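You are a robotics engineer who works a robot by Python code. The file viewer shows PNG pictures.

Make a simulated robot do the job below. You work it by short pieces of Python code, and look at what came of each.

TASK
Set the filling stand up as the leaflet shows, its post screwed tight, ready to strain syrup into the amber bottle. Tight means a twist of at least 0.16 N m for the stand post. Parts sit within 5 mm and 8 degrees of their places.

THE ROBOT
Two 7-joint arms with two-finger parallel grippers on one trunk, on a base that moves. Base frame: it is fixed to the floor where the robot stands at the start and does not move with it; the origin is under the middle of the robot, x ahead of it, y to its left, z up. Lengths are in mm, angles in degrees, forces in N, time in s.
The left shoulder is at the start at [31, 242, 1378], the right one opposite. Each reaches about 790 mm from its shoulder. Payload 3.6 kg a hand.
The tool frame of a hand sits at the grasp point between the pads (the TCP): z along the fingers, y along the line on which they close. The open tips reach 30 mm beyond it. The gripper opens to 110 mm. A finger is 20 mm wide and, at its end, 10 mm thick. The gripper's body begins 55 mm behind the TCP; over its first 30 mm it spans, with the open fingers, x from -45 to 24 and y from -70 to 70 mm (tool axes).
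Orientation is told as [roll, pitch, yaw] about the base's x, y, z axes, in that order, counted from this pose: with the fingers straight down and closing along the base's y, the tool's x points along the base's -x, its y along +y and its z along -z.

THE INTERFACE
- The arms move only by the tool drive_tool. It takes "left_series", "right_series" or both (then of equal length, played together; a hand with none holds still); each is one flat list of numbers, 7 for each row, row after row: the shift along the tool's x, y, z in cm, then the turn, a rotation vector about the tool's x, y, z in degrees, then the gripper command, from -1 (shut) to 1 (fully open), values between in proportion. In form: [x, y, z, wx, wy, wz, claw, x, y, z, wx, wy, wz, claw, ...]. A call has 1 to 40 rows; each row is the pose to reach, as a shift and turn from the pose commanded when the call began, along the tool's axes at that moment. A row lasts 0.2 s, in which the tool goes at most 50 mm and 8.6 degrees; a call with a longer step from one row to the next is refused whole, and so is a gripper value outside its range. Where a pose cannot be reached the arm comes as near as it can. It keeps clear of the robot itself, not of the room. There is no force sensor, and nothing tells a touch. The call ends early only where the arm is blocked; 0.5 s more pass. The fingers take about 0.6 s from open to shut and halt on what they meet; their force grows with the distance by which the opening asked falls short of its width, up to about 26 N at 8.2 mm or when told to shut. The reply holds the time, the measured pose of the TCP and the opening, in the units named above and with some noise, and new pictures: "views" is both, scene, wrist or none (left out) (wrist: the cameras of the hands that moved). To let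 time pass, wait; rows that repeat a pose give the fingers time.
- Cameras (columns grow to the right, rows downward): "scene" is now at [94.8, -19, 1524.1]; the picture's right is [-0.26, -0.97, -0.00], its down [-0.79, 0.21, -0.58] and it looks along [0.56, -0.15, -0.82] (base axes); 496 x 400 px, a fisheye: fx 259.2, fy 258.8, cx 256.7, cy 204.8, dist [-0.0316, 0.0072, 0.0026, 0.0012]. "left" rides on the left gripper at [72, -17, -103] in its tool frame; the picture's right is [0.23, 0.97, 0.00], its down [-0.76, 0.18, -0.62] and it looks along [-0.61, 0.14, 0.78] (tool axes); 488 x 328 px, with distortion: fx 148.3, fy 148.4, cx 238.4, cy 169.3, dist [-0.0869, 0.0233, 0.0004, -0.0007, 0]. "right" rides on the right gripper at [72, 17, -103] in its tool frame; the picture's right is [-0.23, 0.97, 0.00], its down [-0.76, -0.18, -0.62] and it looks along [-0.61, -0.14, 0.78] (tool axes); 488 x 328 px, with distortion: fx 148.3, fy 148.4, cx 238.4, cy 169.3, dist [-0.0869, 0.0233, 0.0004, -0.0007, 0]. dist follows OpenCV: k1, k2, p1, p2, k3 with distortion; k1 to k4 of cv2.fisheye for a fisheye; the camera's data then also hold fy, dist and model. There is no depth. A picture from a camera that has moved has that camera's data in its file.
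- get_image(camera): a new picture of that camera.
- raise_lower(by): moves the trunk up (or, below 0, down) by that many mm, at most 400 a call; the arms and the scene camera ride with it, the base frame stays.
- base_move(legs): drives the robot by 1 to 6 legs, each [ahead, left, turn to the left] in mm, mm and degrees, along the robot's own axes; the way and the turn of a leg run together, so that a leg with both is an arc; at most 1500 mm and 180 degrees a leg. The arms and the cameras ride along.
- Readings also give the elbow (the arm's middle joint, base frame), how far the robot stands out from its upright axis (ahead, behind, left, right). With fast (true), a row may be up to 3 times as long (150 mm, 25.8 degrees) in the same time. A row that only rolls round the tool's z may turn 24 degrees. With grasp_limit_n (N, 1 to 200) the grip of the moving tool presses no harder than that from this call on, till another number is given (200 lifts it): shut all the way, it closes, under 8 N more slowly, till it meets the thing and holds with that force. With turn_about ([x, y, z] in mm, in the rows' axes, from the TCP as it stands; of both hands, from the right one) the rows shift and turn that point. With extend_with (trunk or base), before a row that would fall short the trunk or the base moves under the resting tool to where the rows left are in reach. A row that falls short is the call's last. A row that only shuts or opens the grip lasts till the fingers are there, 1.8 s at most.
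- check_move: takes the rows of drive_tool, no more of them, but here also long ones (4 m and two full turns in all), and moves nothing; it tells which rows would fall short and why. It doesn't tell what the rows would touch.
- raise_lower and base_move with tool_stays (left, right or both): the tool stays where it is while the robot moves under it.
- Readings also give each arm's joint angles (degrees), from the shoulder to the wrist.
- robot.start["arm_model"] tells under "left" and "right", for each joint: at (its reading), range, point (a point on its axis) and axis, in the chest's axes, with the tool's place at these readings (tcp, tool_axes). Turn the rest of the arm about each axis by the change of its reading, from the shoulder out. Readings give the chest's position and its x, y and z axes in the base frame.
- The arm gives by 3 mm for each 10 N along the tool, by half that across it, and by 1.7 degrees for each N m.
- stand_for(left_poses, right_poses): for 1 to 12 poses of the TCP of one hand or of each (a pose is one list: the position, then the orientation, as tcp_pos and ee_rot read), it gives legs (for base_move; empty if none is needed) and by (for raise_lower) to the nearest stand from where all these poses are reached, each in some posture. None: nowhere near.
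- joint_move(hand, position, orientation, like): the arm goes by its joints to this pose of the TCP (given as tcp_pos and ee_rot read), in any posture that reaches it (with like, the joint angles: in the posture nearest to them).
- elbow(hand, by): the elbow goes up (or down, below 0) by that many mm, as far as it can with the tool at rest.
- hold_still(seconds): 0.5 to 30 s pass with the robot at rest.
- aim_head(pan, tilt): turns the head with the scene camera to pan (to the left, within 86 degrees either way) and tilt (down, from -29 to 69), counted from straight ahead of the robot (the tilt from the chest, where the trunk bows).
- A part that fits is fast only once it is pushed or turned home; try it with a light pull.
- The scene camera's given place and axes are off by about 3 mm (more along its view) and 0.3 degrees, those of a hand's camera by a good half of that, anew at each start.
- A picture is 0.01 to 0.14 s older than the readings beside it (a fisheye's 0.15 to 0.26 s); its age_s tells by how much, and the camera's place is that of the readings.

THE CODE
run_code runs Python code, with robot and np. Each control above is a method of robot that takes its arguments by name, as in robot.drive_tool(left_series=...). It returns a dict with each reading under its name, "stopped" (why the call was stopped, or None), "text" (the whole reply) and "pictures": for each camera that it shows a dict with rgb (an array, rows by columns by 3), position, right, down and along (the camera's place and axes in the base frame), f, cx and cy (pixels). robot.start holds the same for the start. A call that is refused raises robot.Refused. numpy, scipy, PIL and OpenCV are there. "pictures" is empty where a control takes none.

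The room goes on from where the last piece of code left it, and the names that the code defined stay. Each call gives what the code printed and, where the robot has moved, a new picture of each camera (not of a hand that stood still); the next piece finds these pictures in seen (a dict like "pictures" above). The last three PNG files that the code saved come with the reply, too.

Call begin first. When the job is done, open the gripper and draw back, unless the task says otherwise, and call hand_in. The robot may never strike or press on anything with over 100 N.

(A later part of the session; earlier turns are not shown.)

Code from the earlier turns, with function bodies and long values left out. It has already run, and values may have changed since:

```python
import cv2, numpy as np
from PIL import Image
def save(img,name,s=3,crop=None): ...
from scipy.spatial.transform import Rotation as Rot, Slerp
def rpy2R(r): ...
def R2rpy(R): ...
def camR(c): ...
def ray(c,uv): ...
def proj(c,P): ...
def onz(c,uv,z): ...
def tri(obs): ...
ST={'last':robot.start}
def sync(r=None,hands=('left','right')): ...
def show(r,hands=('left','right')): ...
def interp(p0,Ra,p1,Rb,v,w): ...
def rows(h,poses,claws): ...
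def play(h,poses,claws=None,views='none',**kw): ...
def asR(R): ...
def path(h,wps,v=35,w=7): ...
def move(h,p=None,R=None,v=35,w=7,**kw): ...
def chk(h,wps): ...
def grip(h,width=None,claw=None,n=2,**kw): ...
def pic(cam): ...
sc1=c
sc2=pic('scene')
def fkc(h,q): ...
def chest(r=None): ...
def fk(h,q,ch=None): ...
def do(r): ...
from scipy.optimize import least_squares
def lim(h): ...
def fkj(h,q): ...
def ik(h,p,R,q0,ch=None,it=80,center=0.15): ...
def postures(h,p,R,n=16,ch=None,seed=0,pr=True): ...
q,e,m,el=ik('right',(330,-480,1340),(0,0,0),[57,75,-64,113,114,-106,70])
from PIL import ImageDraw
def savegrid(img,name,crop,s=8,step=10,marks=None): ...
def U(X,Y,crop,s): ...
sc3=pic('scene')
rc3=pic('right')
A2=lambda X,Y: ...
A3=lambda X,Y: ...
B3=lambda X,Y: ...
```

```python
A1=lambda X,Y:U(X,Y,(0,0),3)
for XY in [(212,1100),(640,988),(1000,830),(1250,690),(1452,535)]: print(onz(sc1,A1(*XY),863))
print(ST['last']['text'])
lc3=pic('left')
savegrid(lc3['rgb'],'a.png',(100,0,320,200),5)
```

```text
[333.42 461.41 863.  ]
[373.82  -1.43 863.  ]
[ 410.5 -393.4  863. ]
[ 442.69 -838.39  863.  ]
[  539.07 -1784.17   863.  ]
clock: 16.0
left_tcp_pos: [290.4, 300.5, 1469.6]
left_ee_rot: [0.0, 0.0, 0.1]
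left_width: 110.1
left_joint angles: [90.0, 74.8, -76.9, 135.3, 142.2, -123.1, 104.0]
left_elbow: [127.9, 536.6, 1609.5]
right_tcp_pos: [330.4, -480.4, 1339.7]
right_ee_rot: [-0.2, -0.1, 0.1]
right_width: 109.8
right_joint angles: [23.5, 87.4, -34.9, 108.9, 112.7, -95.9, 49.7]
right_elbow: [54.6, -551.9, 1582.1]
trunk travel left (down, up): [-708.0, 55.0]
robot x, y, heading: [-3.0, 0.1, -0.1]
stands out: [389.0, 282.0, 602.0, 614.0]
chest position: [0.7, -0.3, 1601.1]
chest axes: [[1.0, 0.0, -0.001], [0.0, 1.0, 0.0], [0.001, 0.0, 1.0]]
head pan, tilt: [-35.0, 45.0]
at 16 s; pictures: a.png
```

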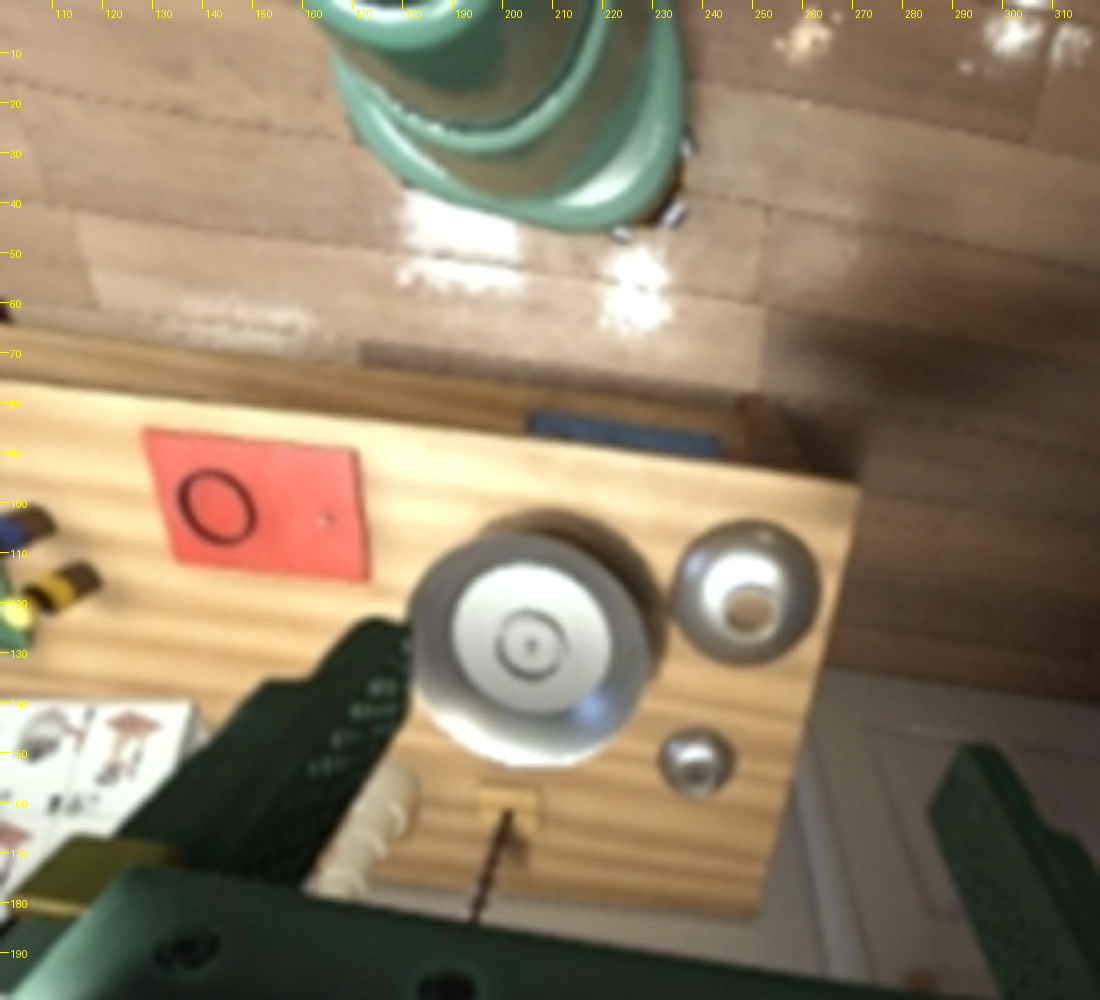

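```python
r=do(robot.base_move(legs=[[70,-180,0]]));print(r['text'])
r=do(robot.raise_lower(by=-120));print(r['text'])
CAMT={'right':np.array([72,17,-103.]),'left':np.array([72,-17,-103.])}
BL=np.array([690,-170,865.]);lu=np.array([0.2,-0.98,0]);lv=np.array([0.485,0.10,0.87]);ln=np.cross(lu,lv);print(ln)
Rl=rpy2R([0,-50,11.5])
for s,t in [(105,170),(290,170)]:
    p=BL+s*lu+t*lv+200*ln-Rl@CAMT['right'];print(p,ik('right',p,Rl,ST['last']['right_joint angles']))
```

```text
left [359.1, 124.0, 1468.7] [-0.2, -0.1, 0.1] w 110.1 q [90.1, 74.8, -76.9, 135.3, 142.2, -123.1, 104.0] el [198.4, 356.3, 1607.0]
right [401.3, -656.0, 1342.4] [-0.1, -0.1, 0.1] w 109.8 q [23.4, 87.4, -34.9, 108.9, 112.9, -95.7, 49.6] el [127.3, -732.9, 1583.9]
t 17.7 stopped None
clock: 17.7
left_tcp_pos: [359.1, 124.0, 1468.7]
left_ee_rot: [-0.2, -0.1, 0.1]
left_width: 110.1
left_joint angles: [90.1, 74.8, -76.9, 135.3, 142.2, -123.1, 104.0]
left_elbow: [198.4, 356.3, 1607.0]
right_tcp_pos: [401.3, -656.0, 1342.4]
right_ee_rot: [-0.1, -0.1, 0.1]
right_width: 109.8
right_joint angles: [23.4, 87.4, -34.9, 108.9, 112.9, -95.7, 49.6]
right_elbow: [127.3, -732.9, 1583.9]
trunk travel left (down, up): [-715.0, 48.0]
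robot x, y, heading: [66.6, -178.4, -0.1]
stands out: [387.0, 325.0, 606.0, 610.0]
chest position: [69.6, -176.0, 1602.2]
chest axes: [[1.0, 0.0025, 0.0001], [-0.0025, 1.0, -0.0028], [-0.0001, 0.0028, 1.0]]
head pan, tilt: [-35.0, 45.0]
left [362.1, 121.3, 1350.1] [-0.1, -0.1, 0.1] w 110.1 q [89.8, 75.2, -76.1, 135.9, 142.5, -123.4, 104.4] el [201.5, 356.6, 1490.2]
right [400.9, -658.7, 1219.9] [-0.1, -0.1, 0.1] w 109.8 q [19.1, 88.1, -30.7, 109.5, 112.8, -94.9, 49.4] el [129.1, -732.9, 1468.8]
t 19.8 stopped None
clock: 19.8
left_tcp_pos: [362.1, 121.3, 1350.1]
left_ee_rot: [-0.1, -0.1, 0.1]
left_width: 110.1
left_joint angles: [89.8, 75.2, -76.1, 135.9, 142.5, -123.4, 104.4]
left_elbow: [201.5, 356.6, 1490.2]
right_tcp_pos: [400.9, -658.7, 1219.9]
right_ee_rot: [-0.1, -0.1, 0.1]
right_width: 109.8
right_joint angles: [19.1, 88.1, -30.7, 109.5, 112.8, -94.9, 49.4]
right_elbow: [129.1, -732.9, 1468.8]
trunk travel left (down, up): [-595.0, 168.0]
robot x, y, heading: [66.5, -178.2, -0.1]
stands out: [388.0, 325.0, 602.0, 614.0]
chest position: [73.4, -179.7, 1482.6]
chest axes: [[1.0, 0.0024, -0.0076], [-0.0024, 1.0, 0.0001], [0.0076, -0.0001, 1.0]]
head pan, tilt: [-35.0, 45.0]
[-0.85 -0.17  0.5 ]
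[ 748.99 -282.4  1100.91] (array([ 53.15,   4.82, -56.2 ,  38.92,  29.33, -35.93,  41.58]), np.float64(1.9851471774498119e-13), np.float64(27.822618312250913), array([ 352.32, -422.58, 1306.07]))
[ 785.99 -463.7  1100.91] (array([ 61.87,  10.74, -64.55,   9.91, 104.63, -23.16, -33.95]), np.float64(18.93737973281784), np.float64(7.911865707788241), array([ 373.11, -452.74, 1344.83]))
at 20 s; pictures: scene, right, left
```

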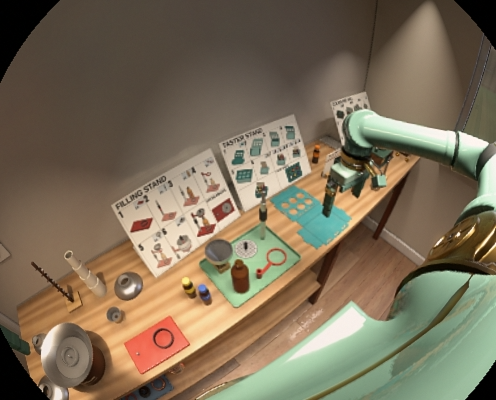

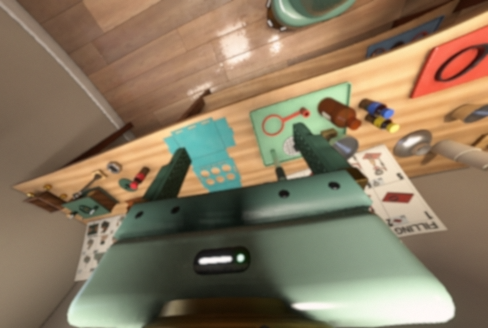

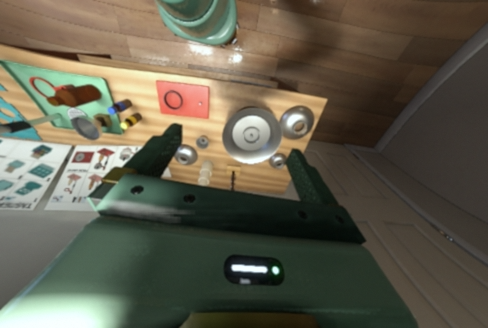

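```python
def rectify(c,O,u,v,srange,trange,ppm=3):
    s=np.arange(srange[0],srange[1],1/ppm);t=np.arange(trange[1],trange[0],-1/ppm)
    Sg,Tg=np.meshgrid(s,t);P=np.array(O,float)+Sg[...,None]*np.array(u)+Tg[...,None]*np.array(v)
    uv=proj(c,P.reshape(-1,3)).reshape(len(t),len(s),2).astype(np.float32)
    return cv2.remap(np.ascontiguousarray(c['rgb']),uv[...,0],uv[...,1],cv2.INTER_CUBIC)
r=play('right',path('right',[((420,-420,1240),None),((560,-330,1220),Rl),((745,-290,1105),Rl)]));show(r)
robot.hold_still(seconds=0.5)
L1=pic('right')
Image.fromarray(rectify(L1,BL,lu,lv,(-10,440),(-10,310),3)).save('a.png')
```

```text
left [360.7, 122.4, 1349.3] [-0.1, -0.1, 0.0] w 110.1 q [89.9, 75.1, -76.1, 135.8, 142.6, -123.5, 104.5] el [202.0, 353.1, 1487.7]
right [744.5, -288.6, 1108.2] [0.3, -49.9, 11.2] w 109.8 q [51.6, 7.6, -54.7, 45.4, 29.7, -40.0, 42.8] el [344.5, -435.1, 1296.5]
t 24.8 stopped None
at 25 s; pictures: scene, right, a.png
```

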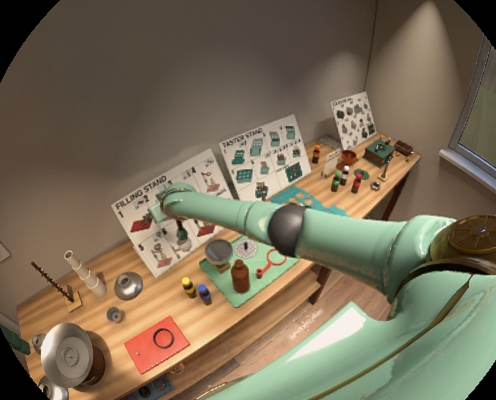

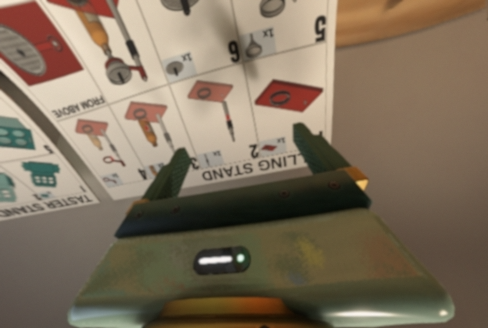

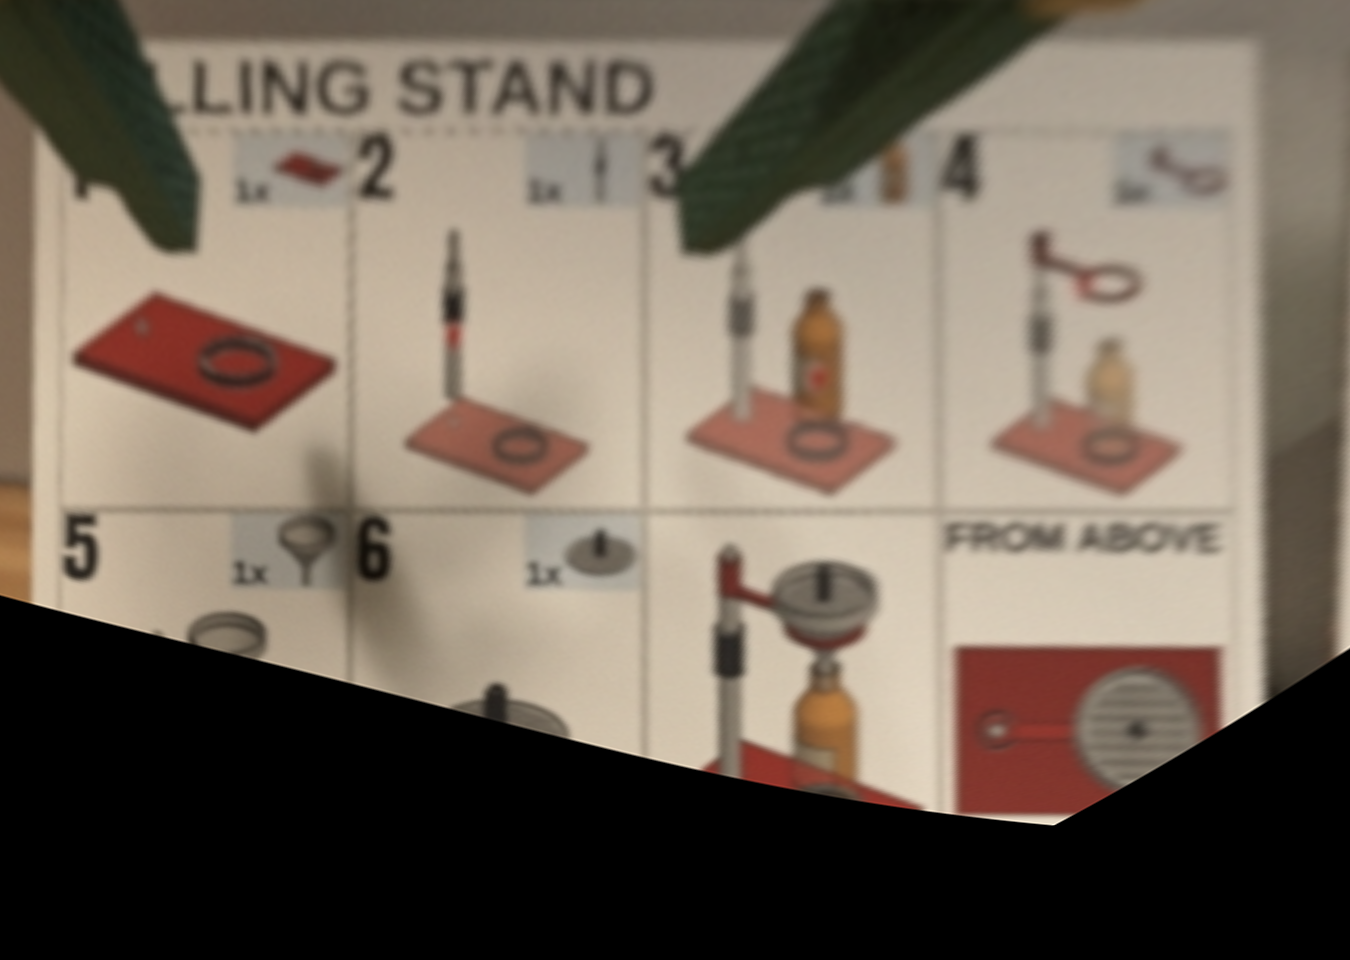

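```python
Rl2=rpy2R([0,-27,11.5])
p=BL+150*lu+140*lv+195*ln-Rl2@CAMT['right'];print(p)
r=move('right',p,Rl2);show(r,('right',))
robot.hold_still(seconds=0.5)
L2=pic('right')
Image.fromarray(rectify(L2,BL,lu,lv,(-10,440),(-10,200),3.4)).save('a.png')
p=BL+260*lu+140*lv+195*ln-Rl2@CAMT['right'];print(p)
r=move('right',p,Rl2);show(r,('right',))
robot.hold_still(seconds=0.5)
L3=pic('right')
Image.fromarray(rectify(L3,BL,lu,lv,(140,440),(-10,200),5)).save('b.png')
```

```text
[ 733.72 -331.48 1024.3 ]
!! None err 38.923956269291935 clock: 26.6
left_tcp_pos: [361.2, 122.6, 1349.0]
left_ee_rot: [-0.1, 0.0, 0.0]
left_width: 110.1
left_joint angles: [89.6, 75.1, -76.1, 135.9, 142.1, -123.2, 104.3]
left_elbow: [198.5, 357.4, 1486.5]
right_tcp_pos: [738.1, -314.4, 1059.0]
right_ee_rot: [0.1, -37.0, 11.5]
right_width: 109.8
right_joint angles: [59.7, -3.7, -48.4, 11.9, 48.8, -35.8, 13.1]
right_elbow: [370.7, -377.8, 1338.9]
right h
right [738.1, -314.4, 1059.0] [0.1, -37.0, 11.5] w 109.8 q [59.7, -3.7, -48.4, 11.9, 48.8, -35.8, 13.1] el [370.7, -377.8, 1338.9]
t 26.6 stopped None
[ 755.72 -439.28 1024.3 ]
!! None err 130.22567217202533 clock: 27.7
left_tcp_pos: [361.8, 122.3, 1349.6]
left_ee_rot: [-0.1, -0.1, 0.0]
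left_width: 110.1
left_joint angles: [89.6, 75.1, -76.1, 135.8, 142.1, -123.2, 104.3]
left_elbow: [198.5, 357.4, 1486.5]
right_tcp_pos: [737.1, -314.9, 1058.1]
right_ee_rot: [0.0, -36.8, 11.5]
right_width: 109.8
right_joint angles: [58.7, -2.5, -48.6, 14.7, 48.2, -37.2, 14.9]
right_elbow: [369.5, -386.1, 1334.9]
right 
right [737.1, -314.9, 1058.1] [0.0, -36.8, 11.5] w 109.8 q [58.7, -2.5, -48.6, 14.7, 48.2, -37.2, 14.9] el [369.5, -386.1, 1334.9]
t 27.7 stopped None
at 28 s; pictures: scene, right, a.png, b.png
```

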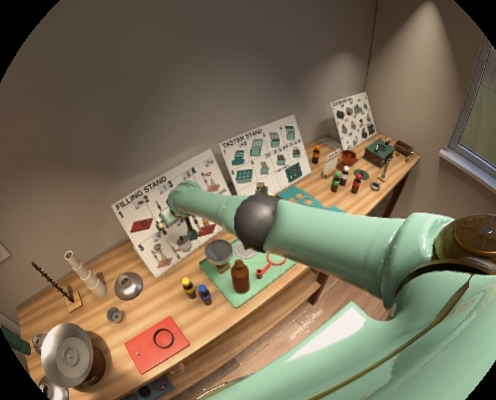

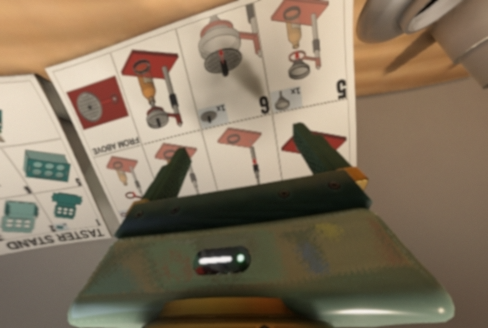

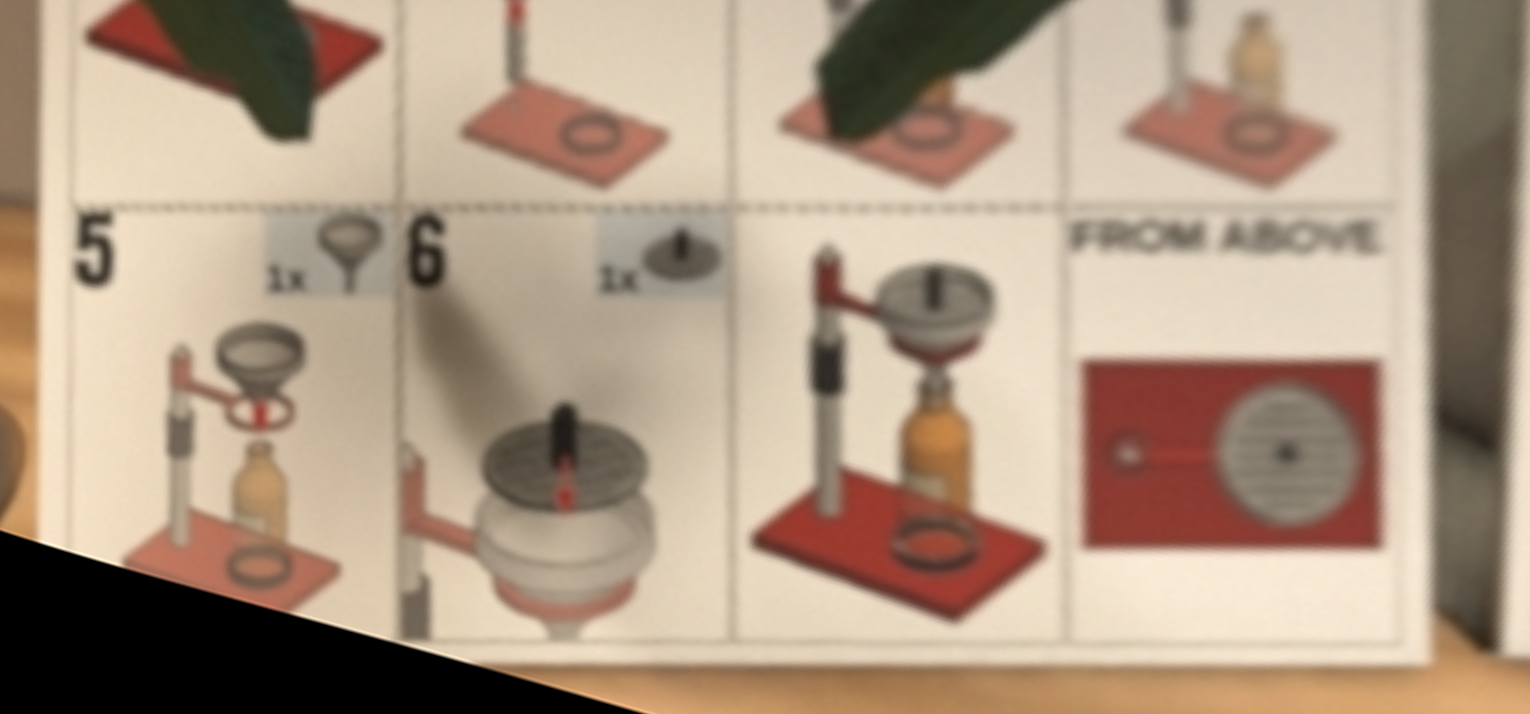

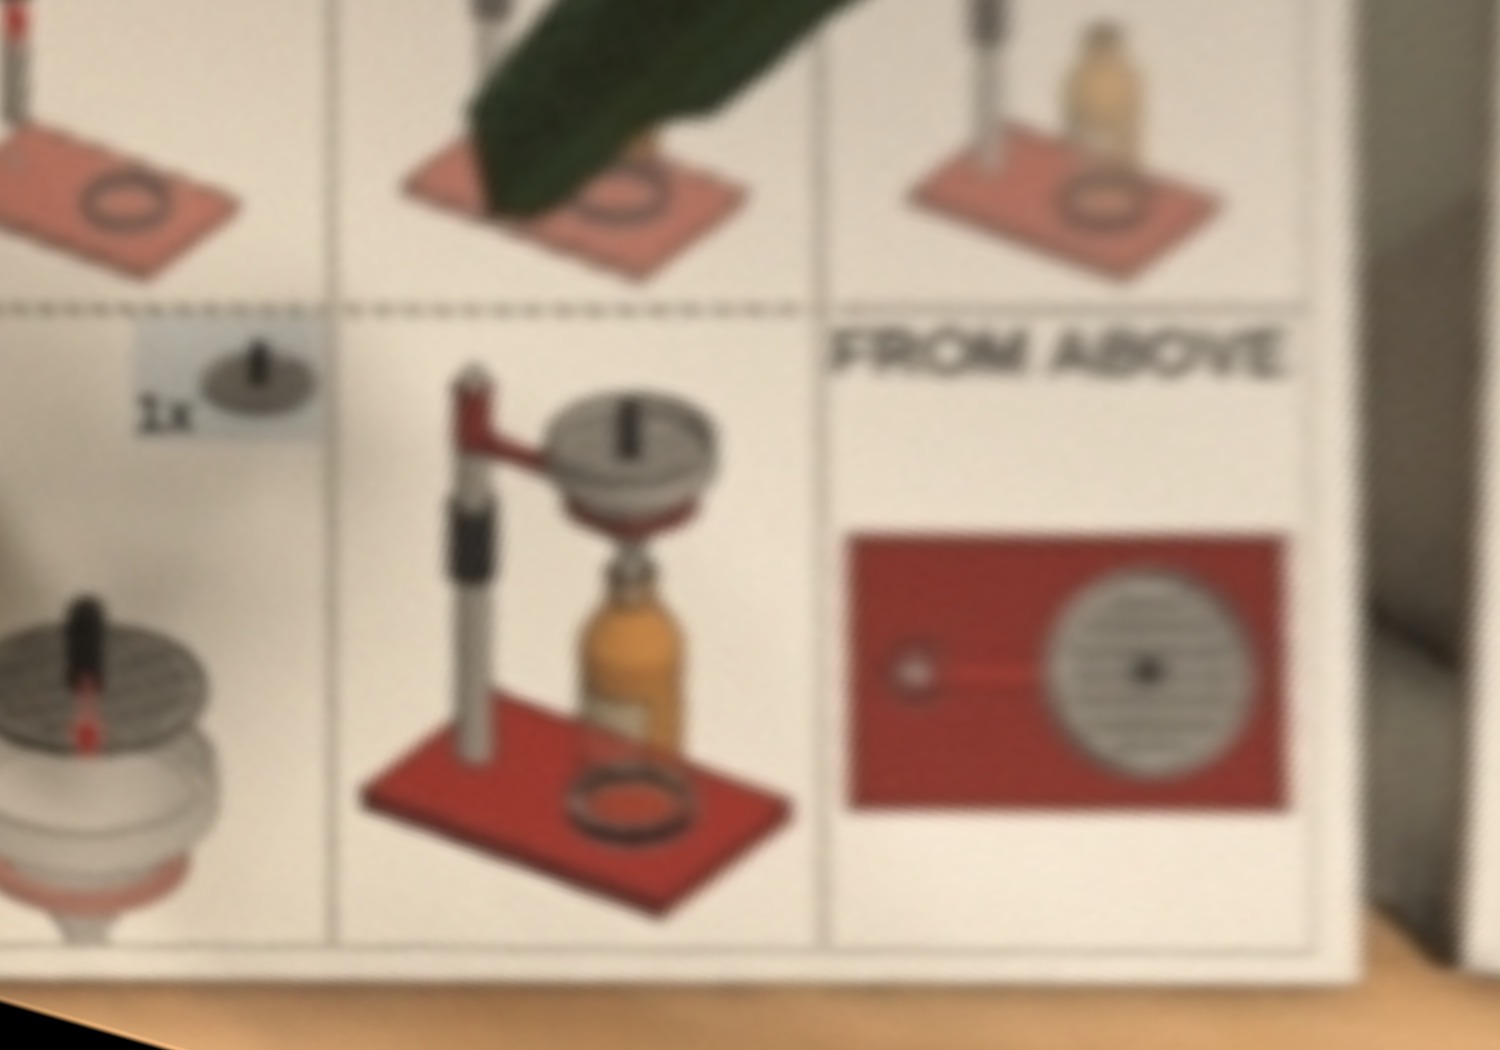

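```python
r=play('right',path('right',[((690,-310,1100),(0,-37,11)),((560,-250,1140),(0,-10,10)),((490,-70,1080),(0,0,10)),((490,-50,980),(0,0,10))]));show(r,('right',))
robot.hold_still(seconds=0.5)
B1=pic('right')
save(B1['rgb'],'a.png',3)
```

```text
!! None err 58.67648592068197 clock: 32.2
left_tcp_pos: [361.6, 122.1, 1349.8]
left_ee_rot: [-0.1, -0.1, 0.0]
left_width: 110.1
left_joint angles: [89.6, 75.1, -76.1, 135.9, 142.1, -123.2, 104.3]
left_elbow: [198.5, 357.4, 1486.5]
right_tcp_pos: [488.6, -61.1, 1037.6]
right_ee_rot: [0.2, 0.1, 9.9]
right_width: 109.8
right_joint angles: [53.5, -22.3, -77.4, 32.1, 75.8, -89.3, 72.6]
right_elbow: [318.8, -280.4, 1324.9]
right han
right [488.6, -61.1, 1037.6] [0.2, 0.1, 9.9] w 109.8 q [53.5, -22.3, -77.4, 32.1, 75.8, -89.3, 72.6] el [318.8, -280.4, 1324.9]
t 32.2 stopped None
at 33 s; pictures: scene, right, a.png
```

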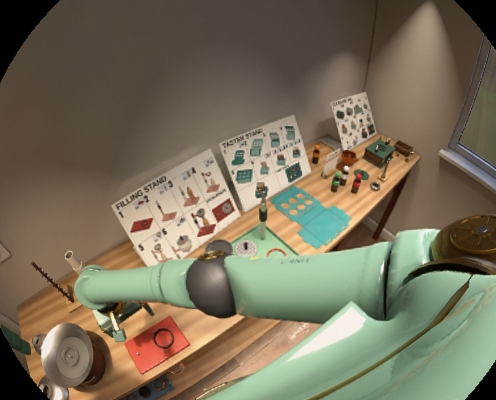

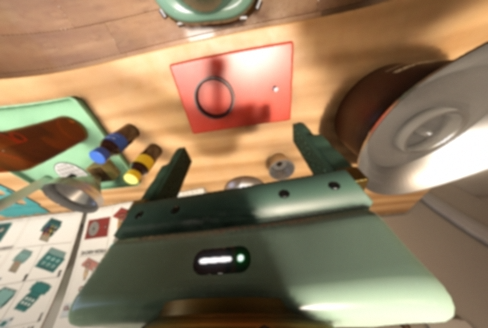

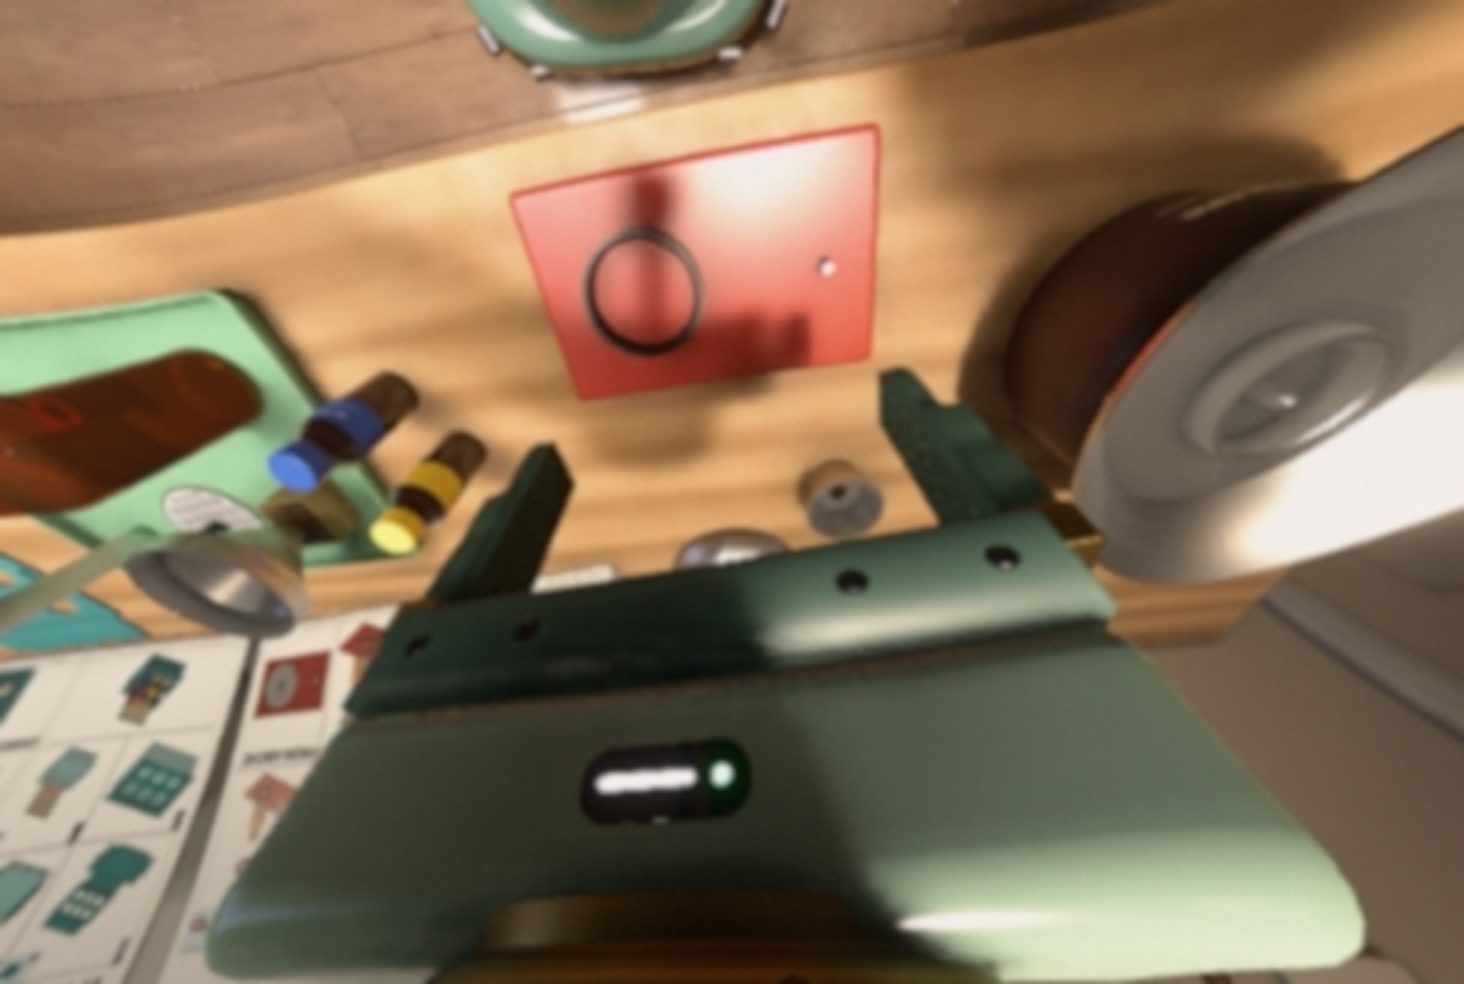

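```python
def fitcircle(obs,x0):
    # obs: list of (cam,[uv..]); horizontal circle cx,cy,z,r
    def res(x):
        out=[]
        for c,uvs in obs:
            P=onz(c,np.array(uvs,float),x[2]);out+=list(np.hypot(P[:,0]-x[0],P[:,1]-x[1])-x[3])
        return out
    s=least_squares(res,x0);return s.x,np.abs(s.fun).max()
print('bowl',fitcircle([(sc1,[A1(*p) for p in [(385,760),(475,835),(440,925),(360,958),(272,875),(300,800)]]),
  (lc3,[U(*p,(100,0),5) for p in [(530,535),(650,660),(535,767),(410,640)]]),(B1,[A1(*p) for p in [(1077,495),(1180,583),(1300,555),(1130,385),(1300,215)]])],[470,200,1040,90]))
print('stud',tri([(sc1,A1(613,901)),(B1,A1(827,267)),(lc3,U(325,521,(100,0),5))]))
print('blue',tri([(sc1,A1(875,725)),(B1,A1(290,468)),(sc3,A3(548,803))]))
print('yellow',tri([(sc1,A1(825,699)),(B1,A1(393,535)),(sc3,A3(463,772))]))
print('cups',tri([(sc1,A1(467,552)),(sc2,(99,194)),(sc3,(124.5,239))]))
for (bx,by,cz) in [(70,-40,1370),(70,-100,1370),(70,-180,1370),(80,-260,1370),(80,-260,1300),(70,-40,1300)]:
    ch=(np.array([bx+12,by,cz]),np.array([[.9995,0,-.031],[0,1,0],[.031,0,.9995]]).T)
    print(bx,by,cz)
    for nm,p in [('stud',(450,-5,1070)),('studlow',(450,-5,930)),('post',(628,-584,1060)),('posthi',(628,-584,1170)),('strainer',(623,-507,910)),('sleeve',(502,-481,910))]:
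        q,e,m,el=ik('right',p,(0,0,0),[57,45,-64,80,100,-100,70],ch);print('  ',nm,np.round(q),round(e),round(m),np.round(el))
```

```text
bowl (array([511.4 , 206.84, 977.42, 105.35]), np.float64(4.248349893598245))
stud (array([459.09,  -1.26, 885.75]), [0.31, 0.46, 0.36])
blue (array([ 521.92, -288.62,  955.57]), [0.45, 0.95, 0.17])
yellow (array([ 572.97, -257.82,  952.58]), [0.41, 0.64, 0.05])
cups (array([ 745.29,   52.8 , 1100.3 ]), [0.83, 0.49, 0.45])
70 -40 1370
   stud [  79.    7.  -95.   92.  108. -101.  118.] 0 30 [ 406. -289. 1296.]
   studlow [  51.    3.  -83.   76.   81. -101.  104.] 0 26 [ 342. -269. 1169.]
   post [  70.   34.  -24.   19.   65. -105.    8.] 20 17 [ 358. -445. 1295.]
   posthi [  81.   35.  -27.   20.   74. -120.   17.] 7 18 [ 365. -449. 1345.]
   strainer [ 57.  27. -40.  19.  71. -84.   9.] 27 17 [ 350. -406. 1225.]
   sleeve [ 38.  53. -57.  71.  89. -82.  37.] 0 69 [ 238. -516. 1213.]
70 -100 1370
   stud [  77.   -4.  -93.   80.  108. -104.  118.] 0 19 [ 399. -289. 1288.]
   studlow [ 52.  -9. -83.  62.  79. -99. 101.] 0 14 [ 336. -265. 1177.]
   post [  68.   37.  -51.   33.   93. -105.   23.] 0 31 [ 350. -511. 1281.]
   posthi [  81.   44.  -63.   43.  111. -120.   37.] 0 41 [ 343. -538. 1335.]
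   strainer [ 57.  22. -38.  19.  69. -83.  14.] 9 17 [ 358. -439. 1219.]
   sleeve [ 40.  51. -61.  78.  86. -84.  48.] 0 66 [ 247. -566. 1207.]
70 -180 1370
   stud [  73.  -21.  -88.   58.  104. -107.  113.] 0 2 [ 367. -282. 1279.]
   studlow [ 54. -23. -84.  31.  77. -90.  90.] 79 0 [ 321. -273. 1203.]
   post [  66.   39.  -61.   53.  101. -106.   42.] 0 51 [ 340. -600. 1273.]
   posthi [  82.   45.  -73.   59.  118. -117.   52.] 0 46 [ 342. -620. 1339.]
   strainer [ 56.  21. -55.  32.  80. -85.  30.] 0 30 [ 354. -510. 1207.]
   sleeve [ 43.  45. -66.  84.  84. -88.  62.] 0 60 [ 268. -622. 1195.]
80 -260 1370
   stud [  69.  -23.  -81.   45.   97. -111.  113.] 129 0 [ 367. -353. 1265.]
   studlow [ 64. -23. -75.   2.  76. -64.  51.] 312 0 [ 360. -354. 1249.]
   post [  68.   39.  -69.   65.  104. -106.   57.] 0 58 [ 354. -675. 1273.]
   posthi [  85.   43.  -80.   71.  121. -115.   66.] 0 43 [ 360. -691. 1345.]
   strainer [ 54.  19. -61.  44.  81. -88.  46.] 0 42 [ 359. -580. 1195.]
   sleeve [ 45.  37. -71.  87.  81. -92.  75.] 0 57 [ 298. -669. 1183.]
80 -260 1300
   stud [  83.  -23.  -86.   39.  114. -110.  112.] 155 0 [ 384. -353. 1260.]
   studlow [  58.  -23.  -77.   39.   81. -105.  105.] 150 0 [ 345. -353. 1152.]
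   post [  78.   42.  -76.   70.  115. -112.   63.] 0 49 [ 358. -688. 1248.]
   posthi [  96.   42.  -86.   69.  132. -121.   69.] 0 32 [ 361. -689. 1322.]
   strainer [ 59.  27. -66.  60.  92. -99.  59.] 0 50 [ 362. -620. 1154.]
   sleeve [ 55.  43. -76.  98.  92. -98.  83.] 0 46 [ 314. -693. 1156.]
70 -40 1300
   stud [  92.    7.  -97.   96.  120. -100.  119.] 0 30 [ 415. -290. 1296.]
   studlow [  64.    6.  -90.   86.   95. -103.  113.] 0 29 [ 380. -284. 1155.]
   post [  77.   34.  -20.   19.   65. -115.   12.] 10 17 [ 365. -446. 1258.]
   posthi [  85.   34.  -16.   25.   70. -136.   25.] 13 23 [ 365. -451. 1297.]
   strainer [ 65.  28. -47.  16.  82. -90.  10.] 0 14 [ 366. -408. 1189.]
   sleeve [ 45.  61. -60.  82.  97. -90.  45.] 0 62 [ 231. -541. 1182.]
at 33 s; pictures: none, as the robot has not moved
```

```python
r=play('right',path('right',[((480,-90,1120),None),((430,-260,1200),(0,0,0))]));show(r,('right',))
r=do(robot.base_move(legs=[[0,130,0]]))
r=do(robot.raise_lower(by=-110));print(r['text'])
r=do(robot.aim_head(pan=0,tilt=50))
```

```text
right [431.6, -261.7, 1201.0] [-0.2, -0.3, 0.4] w 109.8 q [65.4, 27.5, -78.9, 112.1, 109.7, -120.2, 121.9] el [360.6, -538.3, 1364.0]
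t 35.0 stopped None
left [360.2, 248.8, 1349.8] [-0.1, -0.1, 0.1] w 110.1 q [89.5, 75.1, -76.1, 135.9, 142.0, -123.2, 104.2] el [195.5, 486.0, 1492.1]
right [432.3, -133.2, 1200.8] [-0.3, -0.3, 0.3] w 109.8 q [65.6, 27.4, -79.1, 111.9, 110.0, -120.4, 122.0] el [359.5, -411.9, 1366.0]
t 37.1 stopped None
left [359.1, 250.0, 1238.0] [-0.1, -0.1, 0.2] w 110.1 q [91.3, 76.2, -75.7, 137.6, 143.0, -123.3, 105.1] el [201.5, 487.1, 1379.0]
right [430.6, -133.6, 1092.0] [-0.4, -0.1, 0.4] w 109.8 q [88.7, 27.4, -103.6, 114.0, 108.8, -93.0, 115.7] el [395.0, -413.0, 1350.9]
t 39.1 stopped None
clock: 39.1
left_tcp_pos: [359.1, 250.0, 1238.0]
left_ee_rot: [-0.1, -0.1, 0.2]
left_width: 110.1
left_joint angles: [91.3, 76.2, -75.7, 137.6, 143.0, -123.3, 105.1]
left_elbow: [201.5, 487.1, 1379.0]
right_tcp_pos: [430.6, -133.6, 1092.0]
right_ee_rot: [-0.4, -0.1, 0.4]
right_width: 109.8
right_joint angles: [88.7, 27.4, -103.6, 114.0, 108.8, -93.0, 115.7]
right_elbow: [395.0, -413.0, 1350.9]
trunk travel left (down, up): [-487.0, 277.0]
robot x, y, heading: [72.2, -53.4, 0.1]
stands out: [417.0, 325.0, 604.0, 424.0]
chest position: [82.7, -51.4, 1372.3]
chest axes: [[0.9995, 0.0039, -0.0324], [-0.0039, 1.0, -0.0001], [0.0324, 0.0002, 0.9995]]
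head pan, tilt: [-35.0, 45.0]
left [360.5, 249.8, 1238.0] [-0.1, -0.1, 0.1] w 110.1 q [91.3, 76.2, -75.8, 137.6, 142.9, -123.3, 105.0] el [201.5, 487.1, 1379.0]
right [431.4, -132.1, 1089.9] [-0.4, -0.1, 0.4] w 109.8 q [88.6, 27.3, -103.6, 113.9, 108.6, -93.0, 115.6] el [393.2, -406.5, 1348.1]
t 40.5 stopped None
at 40 s; pictures: scene, right, left
```

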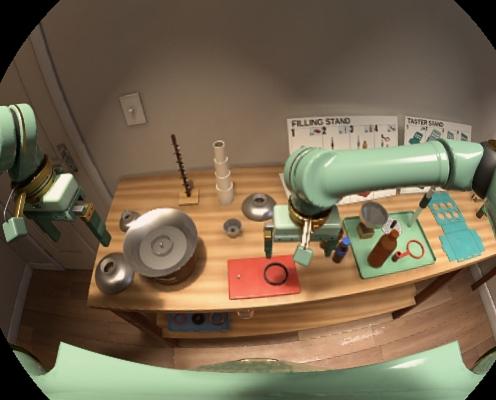

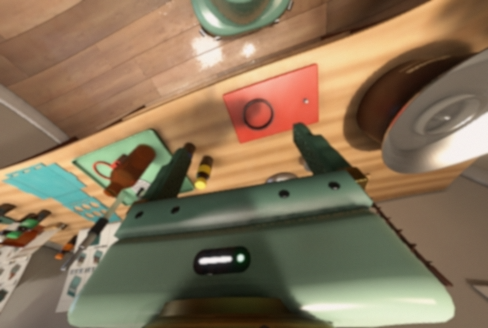

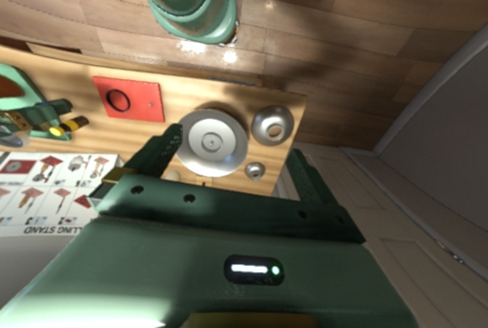

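```python
def snap(h,wait=0.5):
    r=robot.hold_still(seconds=wait);ST['last']=r
    g=robot.get_image(camera=h);c=dict(g['pictures'][h])
    c['tcp']=np.array(g.get(h+'_tcp_pos',r[h+'_tcp_pos']));c['rot']=np.array(g.get(h+'_ee_rot',r[h+'_ee_rot']))
    return c
def spin(h,p,yaw0,yaw1,step=20,base=None,**kw):
    n=int(np.ceil(abs(yaw1-yaw0)/step))
    return play(h,[(np.array(p,float),rpy2R([0,0,yaw0+(yaw1-yaw0)*i/n])) for i in range(1,n+1)],**kw)
CAL=[]
r=move('right',(455,-35,1020),(0,0,0));CAL.append(snap('right'))
r=move('right',(455,-35,950),(0,0,0));CAL.append(snap('right'));show(r,('right',))
for y in (90,180,270):
    r=spin('right',(455,-35,950),y-90,y);CAL.append(snap('right'));show(r,('right',))
def top(c,z,xr,yr,ppm=3):
    # image: up=+x, left=+y
    return rectify(c,(0,0,z),(0,-1,0),(1,0,0),(-yr[1],-yr[0]),xr,ppm)
ims=[top(c,874,(380,550),(-185,45),3) for c in CAL[1:]]
Image.fromarray(np.vstack([np.hstack(ims[:2]),np.hstack(ims[2:])])).save('a.png')
```

```text
right [455.0, -35.9, 953.1] [0.0, 0.0, 0.0] w 109.8 q [70.6, 6.0, -106.1, 81.6, 94.3, -82.8, 106.2] el [389.5, -298.8, 1250.0]
t 43.2 stopped None
right [454.4, -36.1, 951.6] [0.0, -0.2, 90.1] w 109.8 q [68.5, 6.5, -103.2, 81.5, 92.9, -85.2, 16.1] el [387.6, -300.0, 1240.0]
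t 45.1 stopped None
right [454.9, -35.9, 951.8] [0.1, -0.2, 179.8] w 109.8 q [67.4, 6.4, -102.0, 80.8, 92.5, -86.4, -74.0] el [384.2, -298.4, 1236.3]
t 47.1 stopped None
right [456.1, -34.6, 950.5] [0.0, 0.0, -89.8] w 109.8 q [65.8, 6.6, -100.0, 80.6, 91.4, -88.1, -164.2] el [381.8, -299.3, 1229.6]
t 49.5 stopped None
at 50 s; pictures: scene, right, a.png
```

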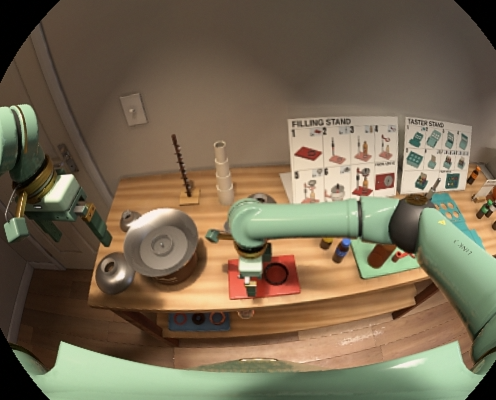

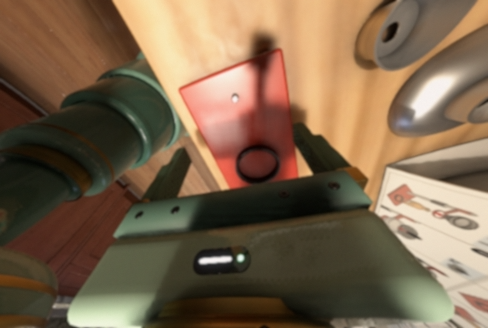

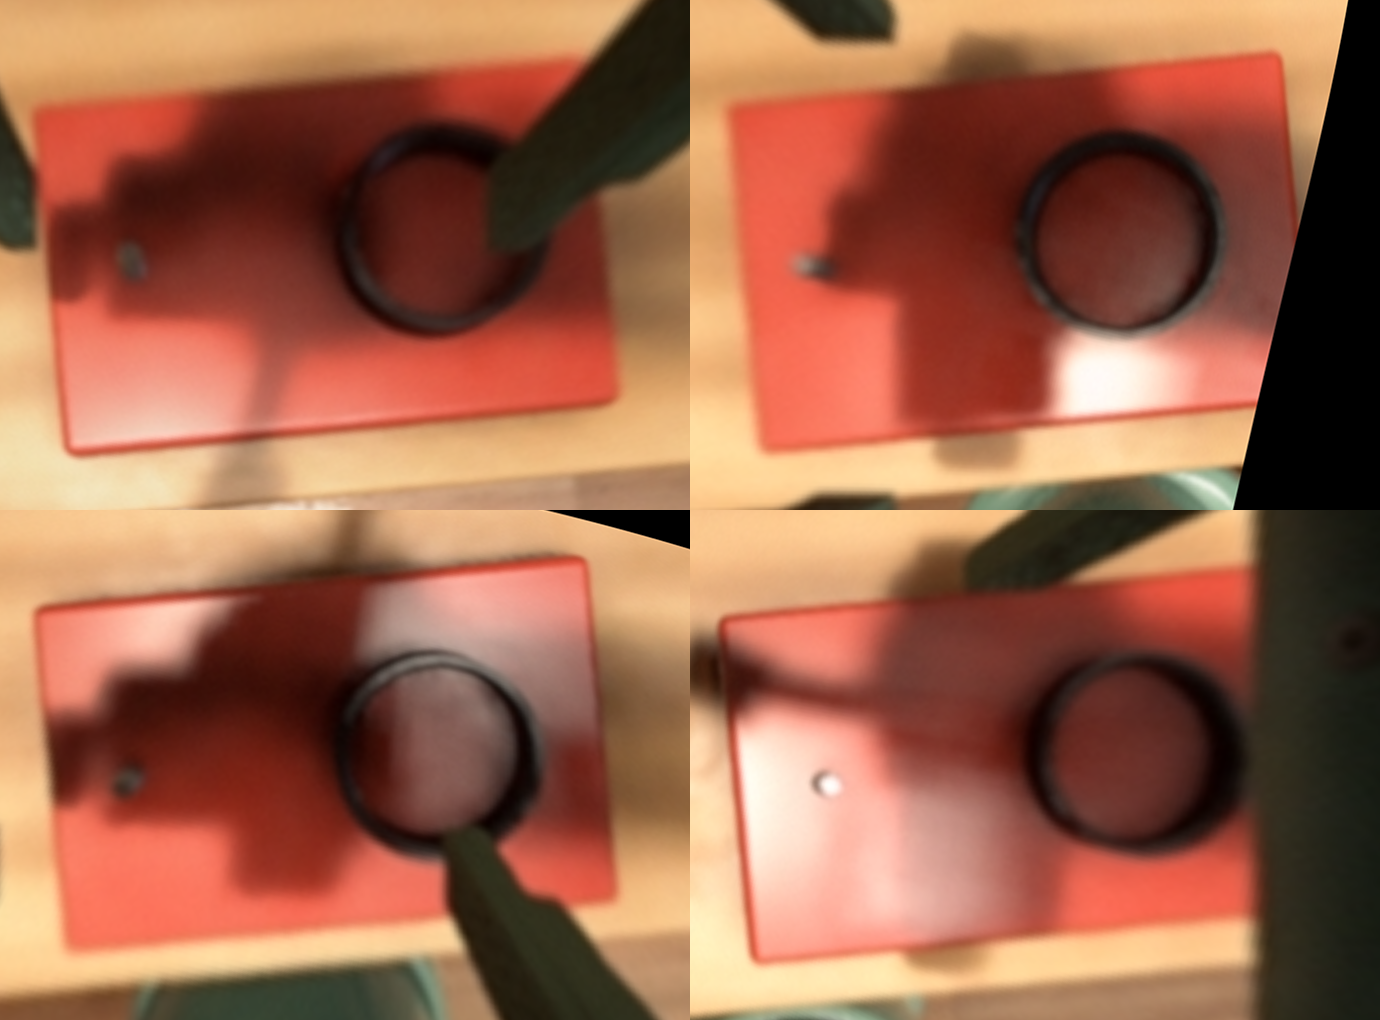

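```python
for i in range(5):
    g=robot.get_image(camera='right');c=g['pictures']['right']
    print(g.get('right_tcp_pos'),g.get('right_ee_rot'),c['position'],np.round(c['along']*100,2))
print(g['text'])
for i in range(5):
    g=robot.hold_still(seconds=.5);print(g['right_tcp_pos'],g['right_ee_rot'],g['right_joint angles'],g['chest position'])
```

```text
None None [ 472.1   37.4 1055.5] [-14.21 -60.84 -78.08]
None None [ 472.1   37.4 1055.5] [-14.21 -60.84 -78.08]
None None [ 472.1   37.4 1055.5] [-14.21 -60.84 -78.08]
None None [ 472.1   37.4 1055.5] [-14.21 -60.84 -78.08]
None None [ 472.1   37.4 1055.5] [-14.21 -60.84 -78.08]
taken
[455.2, -35.8, 952.0] [0.0, 0.0, -89.9] [65.9, 6.7, -100.0, 80.8, 91.5, -88.2, -164.1] [83.3, -50.9, 1374.4]
[455.2, -35.8, 952.0] [0.0, 0.0, -89.9] [65.9, 6.7, -100.0, 80.8, 91.5, -88.2, -164.1] [83.3, -50.9, 1374.4]
[455.2, -35.7, 952.0] [0.0, 0.0, -89.9] [65.9, 6.7, -100.0, 80.8, 91.5, -88.2, -164.1] [83.3, -50.9, 1374.4]
[455.2, -35.8, 952.0] [0.0, 0.0, -89.9] [65.9, 6.7, -100.0, 80.8, 91.5, -88.2, -164.1] [83.3, -50.9, 1374.4]
[455.2, -35.8, 952.0] [0.0, 0.0, -89.9] [65.8, 6.7, -100.0, 80.8, 91.5, -88.2, -164.1] [83.3, -50.9, 1374.4]
at 53 s; pictures: scene
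```

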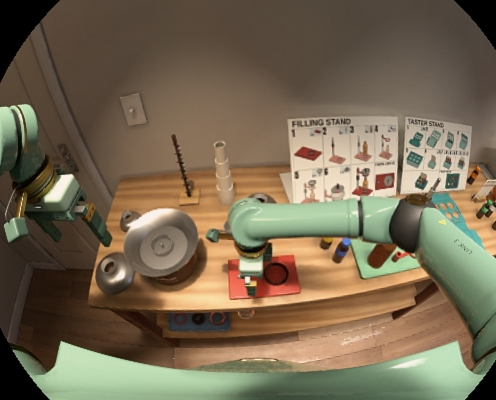

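```python
from scipy.ndimage import map_coordinates, gaussian_filter1d
CORR={'right':np.zeros(6),'left':np.zeros(6),'scene':np.zeros(6)}
def cc(c,x):
    d=dict(c);R=camR(c);d['position']=c['position']+R@x[:3]
    R2=R@Rot.from_rotvec(np.radians(x[3:6])).as_matrix()
    d['right'],d['down'],d['along']=R2.T
    return d
def samp(img,uv):
    sh=uv.shape[:-1];uv=uv.reshape(-1,2)
    return np.stack([map_coordinates(img[...,k].astype(float),[uv[:,1],uv[:,0]],order=3,mode='nearest') for k in range(3)],-1).reshape(*sh,3)
# gripper mask in the hand picture (open fingers)
def handmask(h):
    m=np.zeros((328,488),np.uint8)
    poly=np.array([(60,328),(110,225),(128,196),(150,178),(160,160),(180,143),(196,158),(186,192),(305,170),(288,135),(290,118),(308,118),(318,130),(328,132),(372,172),(378,205),(462,310),(462,328)])
    if h=='left': poly=np.array([(0,328),(85,215),(85,195),(120,160),(150,135),(170,120),(186,120),(186,142),(170,172),(295,192),(282,160),(292,144),(312,158),(335,185),(360,210),(370,240),(420,328)])
    cv2.fillPoly(m,[poly],1);return m
HM={h:handmask(h) for h in ('left','right')}
def plate_sides(pl):
    cx,cy,yaw,L,W,zt,zb=pl
    a=np.radians(yaw);ex=np.array([np.cos(a),np.sin(a),0]);ey=np.array([-np.sin(a),np.cos(a),0]);C=np.array([cx,cy,0.])
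    return [(C+ex*W/2,ex,ey,L),(C-ex*W/2,-ex,ey,L),(C+ey*L/2,ey,ex,W),(C-ey*L/2,-ey,ex,W)]
def plate_edges(c,pl,h='right',rng=7):
    out=[]
    for k,(P,n,t,Ln) in enumerate(plate_sides(pl)):
        z=pl[6] if (c['position']-P)@n>0 else pl[5]
        for s in np.linspace(-Ln/2+8,Ln/2-8,14):
            o=np.arange(-rng,rng+.01,.25);Q=P+t*s+np.array([0,0,z])+o[:,None]*n
            if ((Q[0]-c['position'])@c['along'])<20: continue
            uv=proj(c,Q);H,W_=c['rgb'].shape[:2]
            if uv.min()<3 or uv[:,0].max()>W_-4 or uv[:,1].max()>H-4: continue
            if h in HM and HM[h][uv[:,1].astype(int),uv[:,0].astype(int)].any(): continue
            col=samp(c['rgb'],uv);f=col[:,1]/(col[:,0]+1)
            lo,hi=f[:8].mean(),f[-8:].mean()
            if lo>0.5 or hi<0.6 or hi>0.88: continue
            g=gaussian_filter1d(col[:,1],2,order=1);i=np.argmax(g[4:-4])+4
            out.append((k,uv[i]))
    return out
def plate_res(c,pl,E):
    out=[];sd=plate_sides(pl)
    for k,uv in E:
        P,n,t,Ln=sd[k];z=pl[6] if (c['position']-P)@n>0 else pl[5]
        out.append((onz(c,uv,z)-P)@n)
    return out
PL=np.array([468.,-62,5,182,116,874,862]);x=np.zeros(6)
for it in range(2):
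    EE=[plate_edges(cc(c,x),PL) for c in CAL]
    def res(v):
        o=[]
        for c,E in zip(CAL,EE): o+=plate_res(cc(c,v[7:]),v[:7],E)
        return np.r_[o,v[7:10]/1.7,v[10:13]/.17]
    s=least_squares(res,np.r_[PL,x],loss='soft_l1',f_scale=.5);PL=s.x[:7];x=s.x[7:]
    print([len(e) for e in EE],PL,x,np.std(s.fun))
for c,E in zip(CAL,EE):
    rr=np.array(plate_res(cc(c,x),PL,E));ks=np.array([e[0] for e in E]);print([np.round(rr[ks==k].mean(),2) if (ks==k).any() else None for k in range(4)])
```

```text
[26, 29, 40, 31, 9] [466.07 -63.3    5.2  184.18 116.41 876.26 875.72] [-0.21  2.49  0.8   0.06  0.13  0.09] 1.1280452038654012
[33, 27, 37, 29, 10] [466.25 -64.19   5.24 188.59 118.38 871.54 868.76] [-2.11  0.37  0.17 -0.01  0.59  0.29] 1.0801215649165983
[np.float64(-0.25), np.float64(0.31), np.float64(-1.01), np.float64(0.96)]
[np.float64(0.26), np.float64(-0.13), np.float64(0.29), np.float64(-1.14)]
[np.float64(-0.03), np.float64(0.78), np.float64(0.57), np.float64(-0.74)]
[np.float64(4.79), np.float64(-1.0), np.float64(-0.28), np.float64(0.19)]
[np.float64(-0.17), np.float64(0.43), np.float64(0.34), None]
at 53 s; pictures: none, as the robot has not moved
```

```python
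r=move('right',(455,-60,1050),None)
r=spin('right',(455,-60,1050),270,90)
r=move('right',(480,-200,1190),None);show(r,('right',))
r=do(robot.base_move(legs=[[0,-180,0]]))
r=do(robot.aim_head(pan=-25,tilt=45))
print(ik('right',(628,-584,1160),(0,0,90),r['right_joint angles']))
T0=snap('right',1)
save(T0['rgb'],'a.png',3)
```

```text
right [479.5, -201.4, 1190.9] [-0.3, -0.2, 90.2] w 109.8 q [110.4, 36.7, -111.5, 111.7, 126.4, -89.5, 7.4] el [359.6, -458.5, 1445.5]
t 57.5 stopped None
left [362.7, 66.9, 1240.5] [0.1, 0.0, 0.1] w 110.1 q [90.8, 76.3, -75.8, 137.6, 142.2, -122.8, 104.7] el [203.4, 305.3, 1379.5]
right [479.5, -382.7, 1191.1] [-0.3, 0.0, 90.1] w 109.8 q [110.4, 36.4, -111.6, 111.6, 126.5, -89.6, 7.5] el [360.7, -638.7, 1449.4]
t 59.5 stopped None
left [361.8, 69.8, 1238.1] [0.0, 0.0, 0.1] w 110.1 q [90.8, 76.3, -75.8, 137.6, 142.2, -122.8, 104.7] el [203.4, 305.3, 1379.5]
right [478.3, -383.3, 1190.2] [-0.3, 0.1, 90.1] w 109.8 q [110.4, 36.4, -111.6, 111.6, 126.5, -89.6, 7.5] el [360.7, -638.7, 1449.4]
t 60.8 stopped None
(array([  83.36,   42.86,  -78.94,   65.4 ,  119.07, -112.64,  -31.19]), np.float64(3.2000765479142237e-13), np.float64(44.92546277962646), array([ 350.02, -664.63, 1342.89]))
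at 62 s; pictures: scene, right, left, a.png
```

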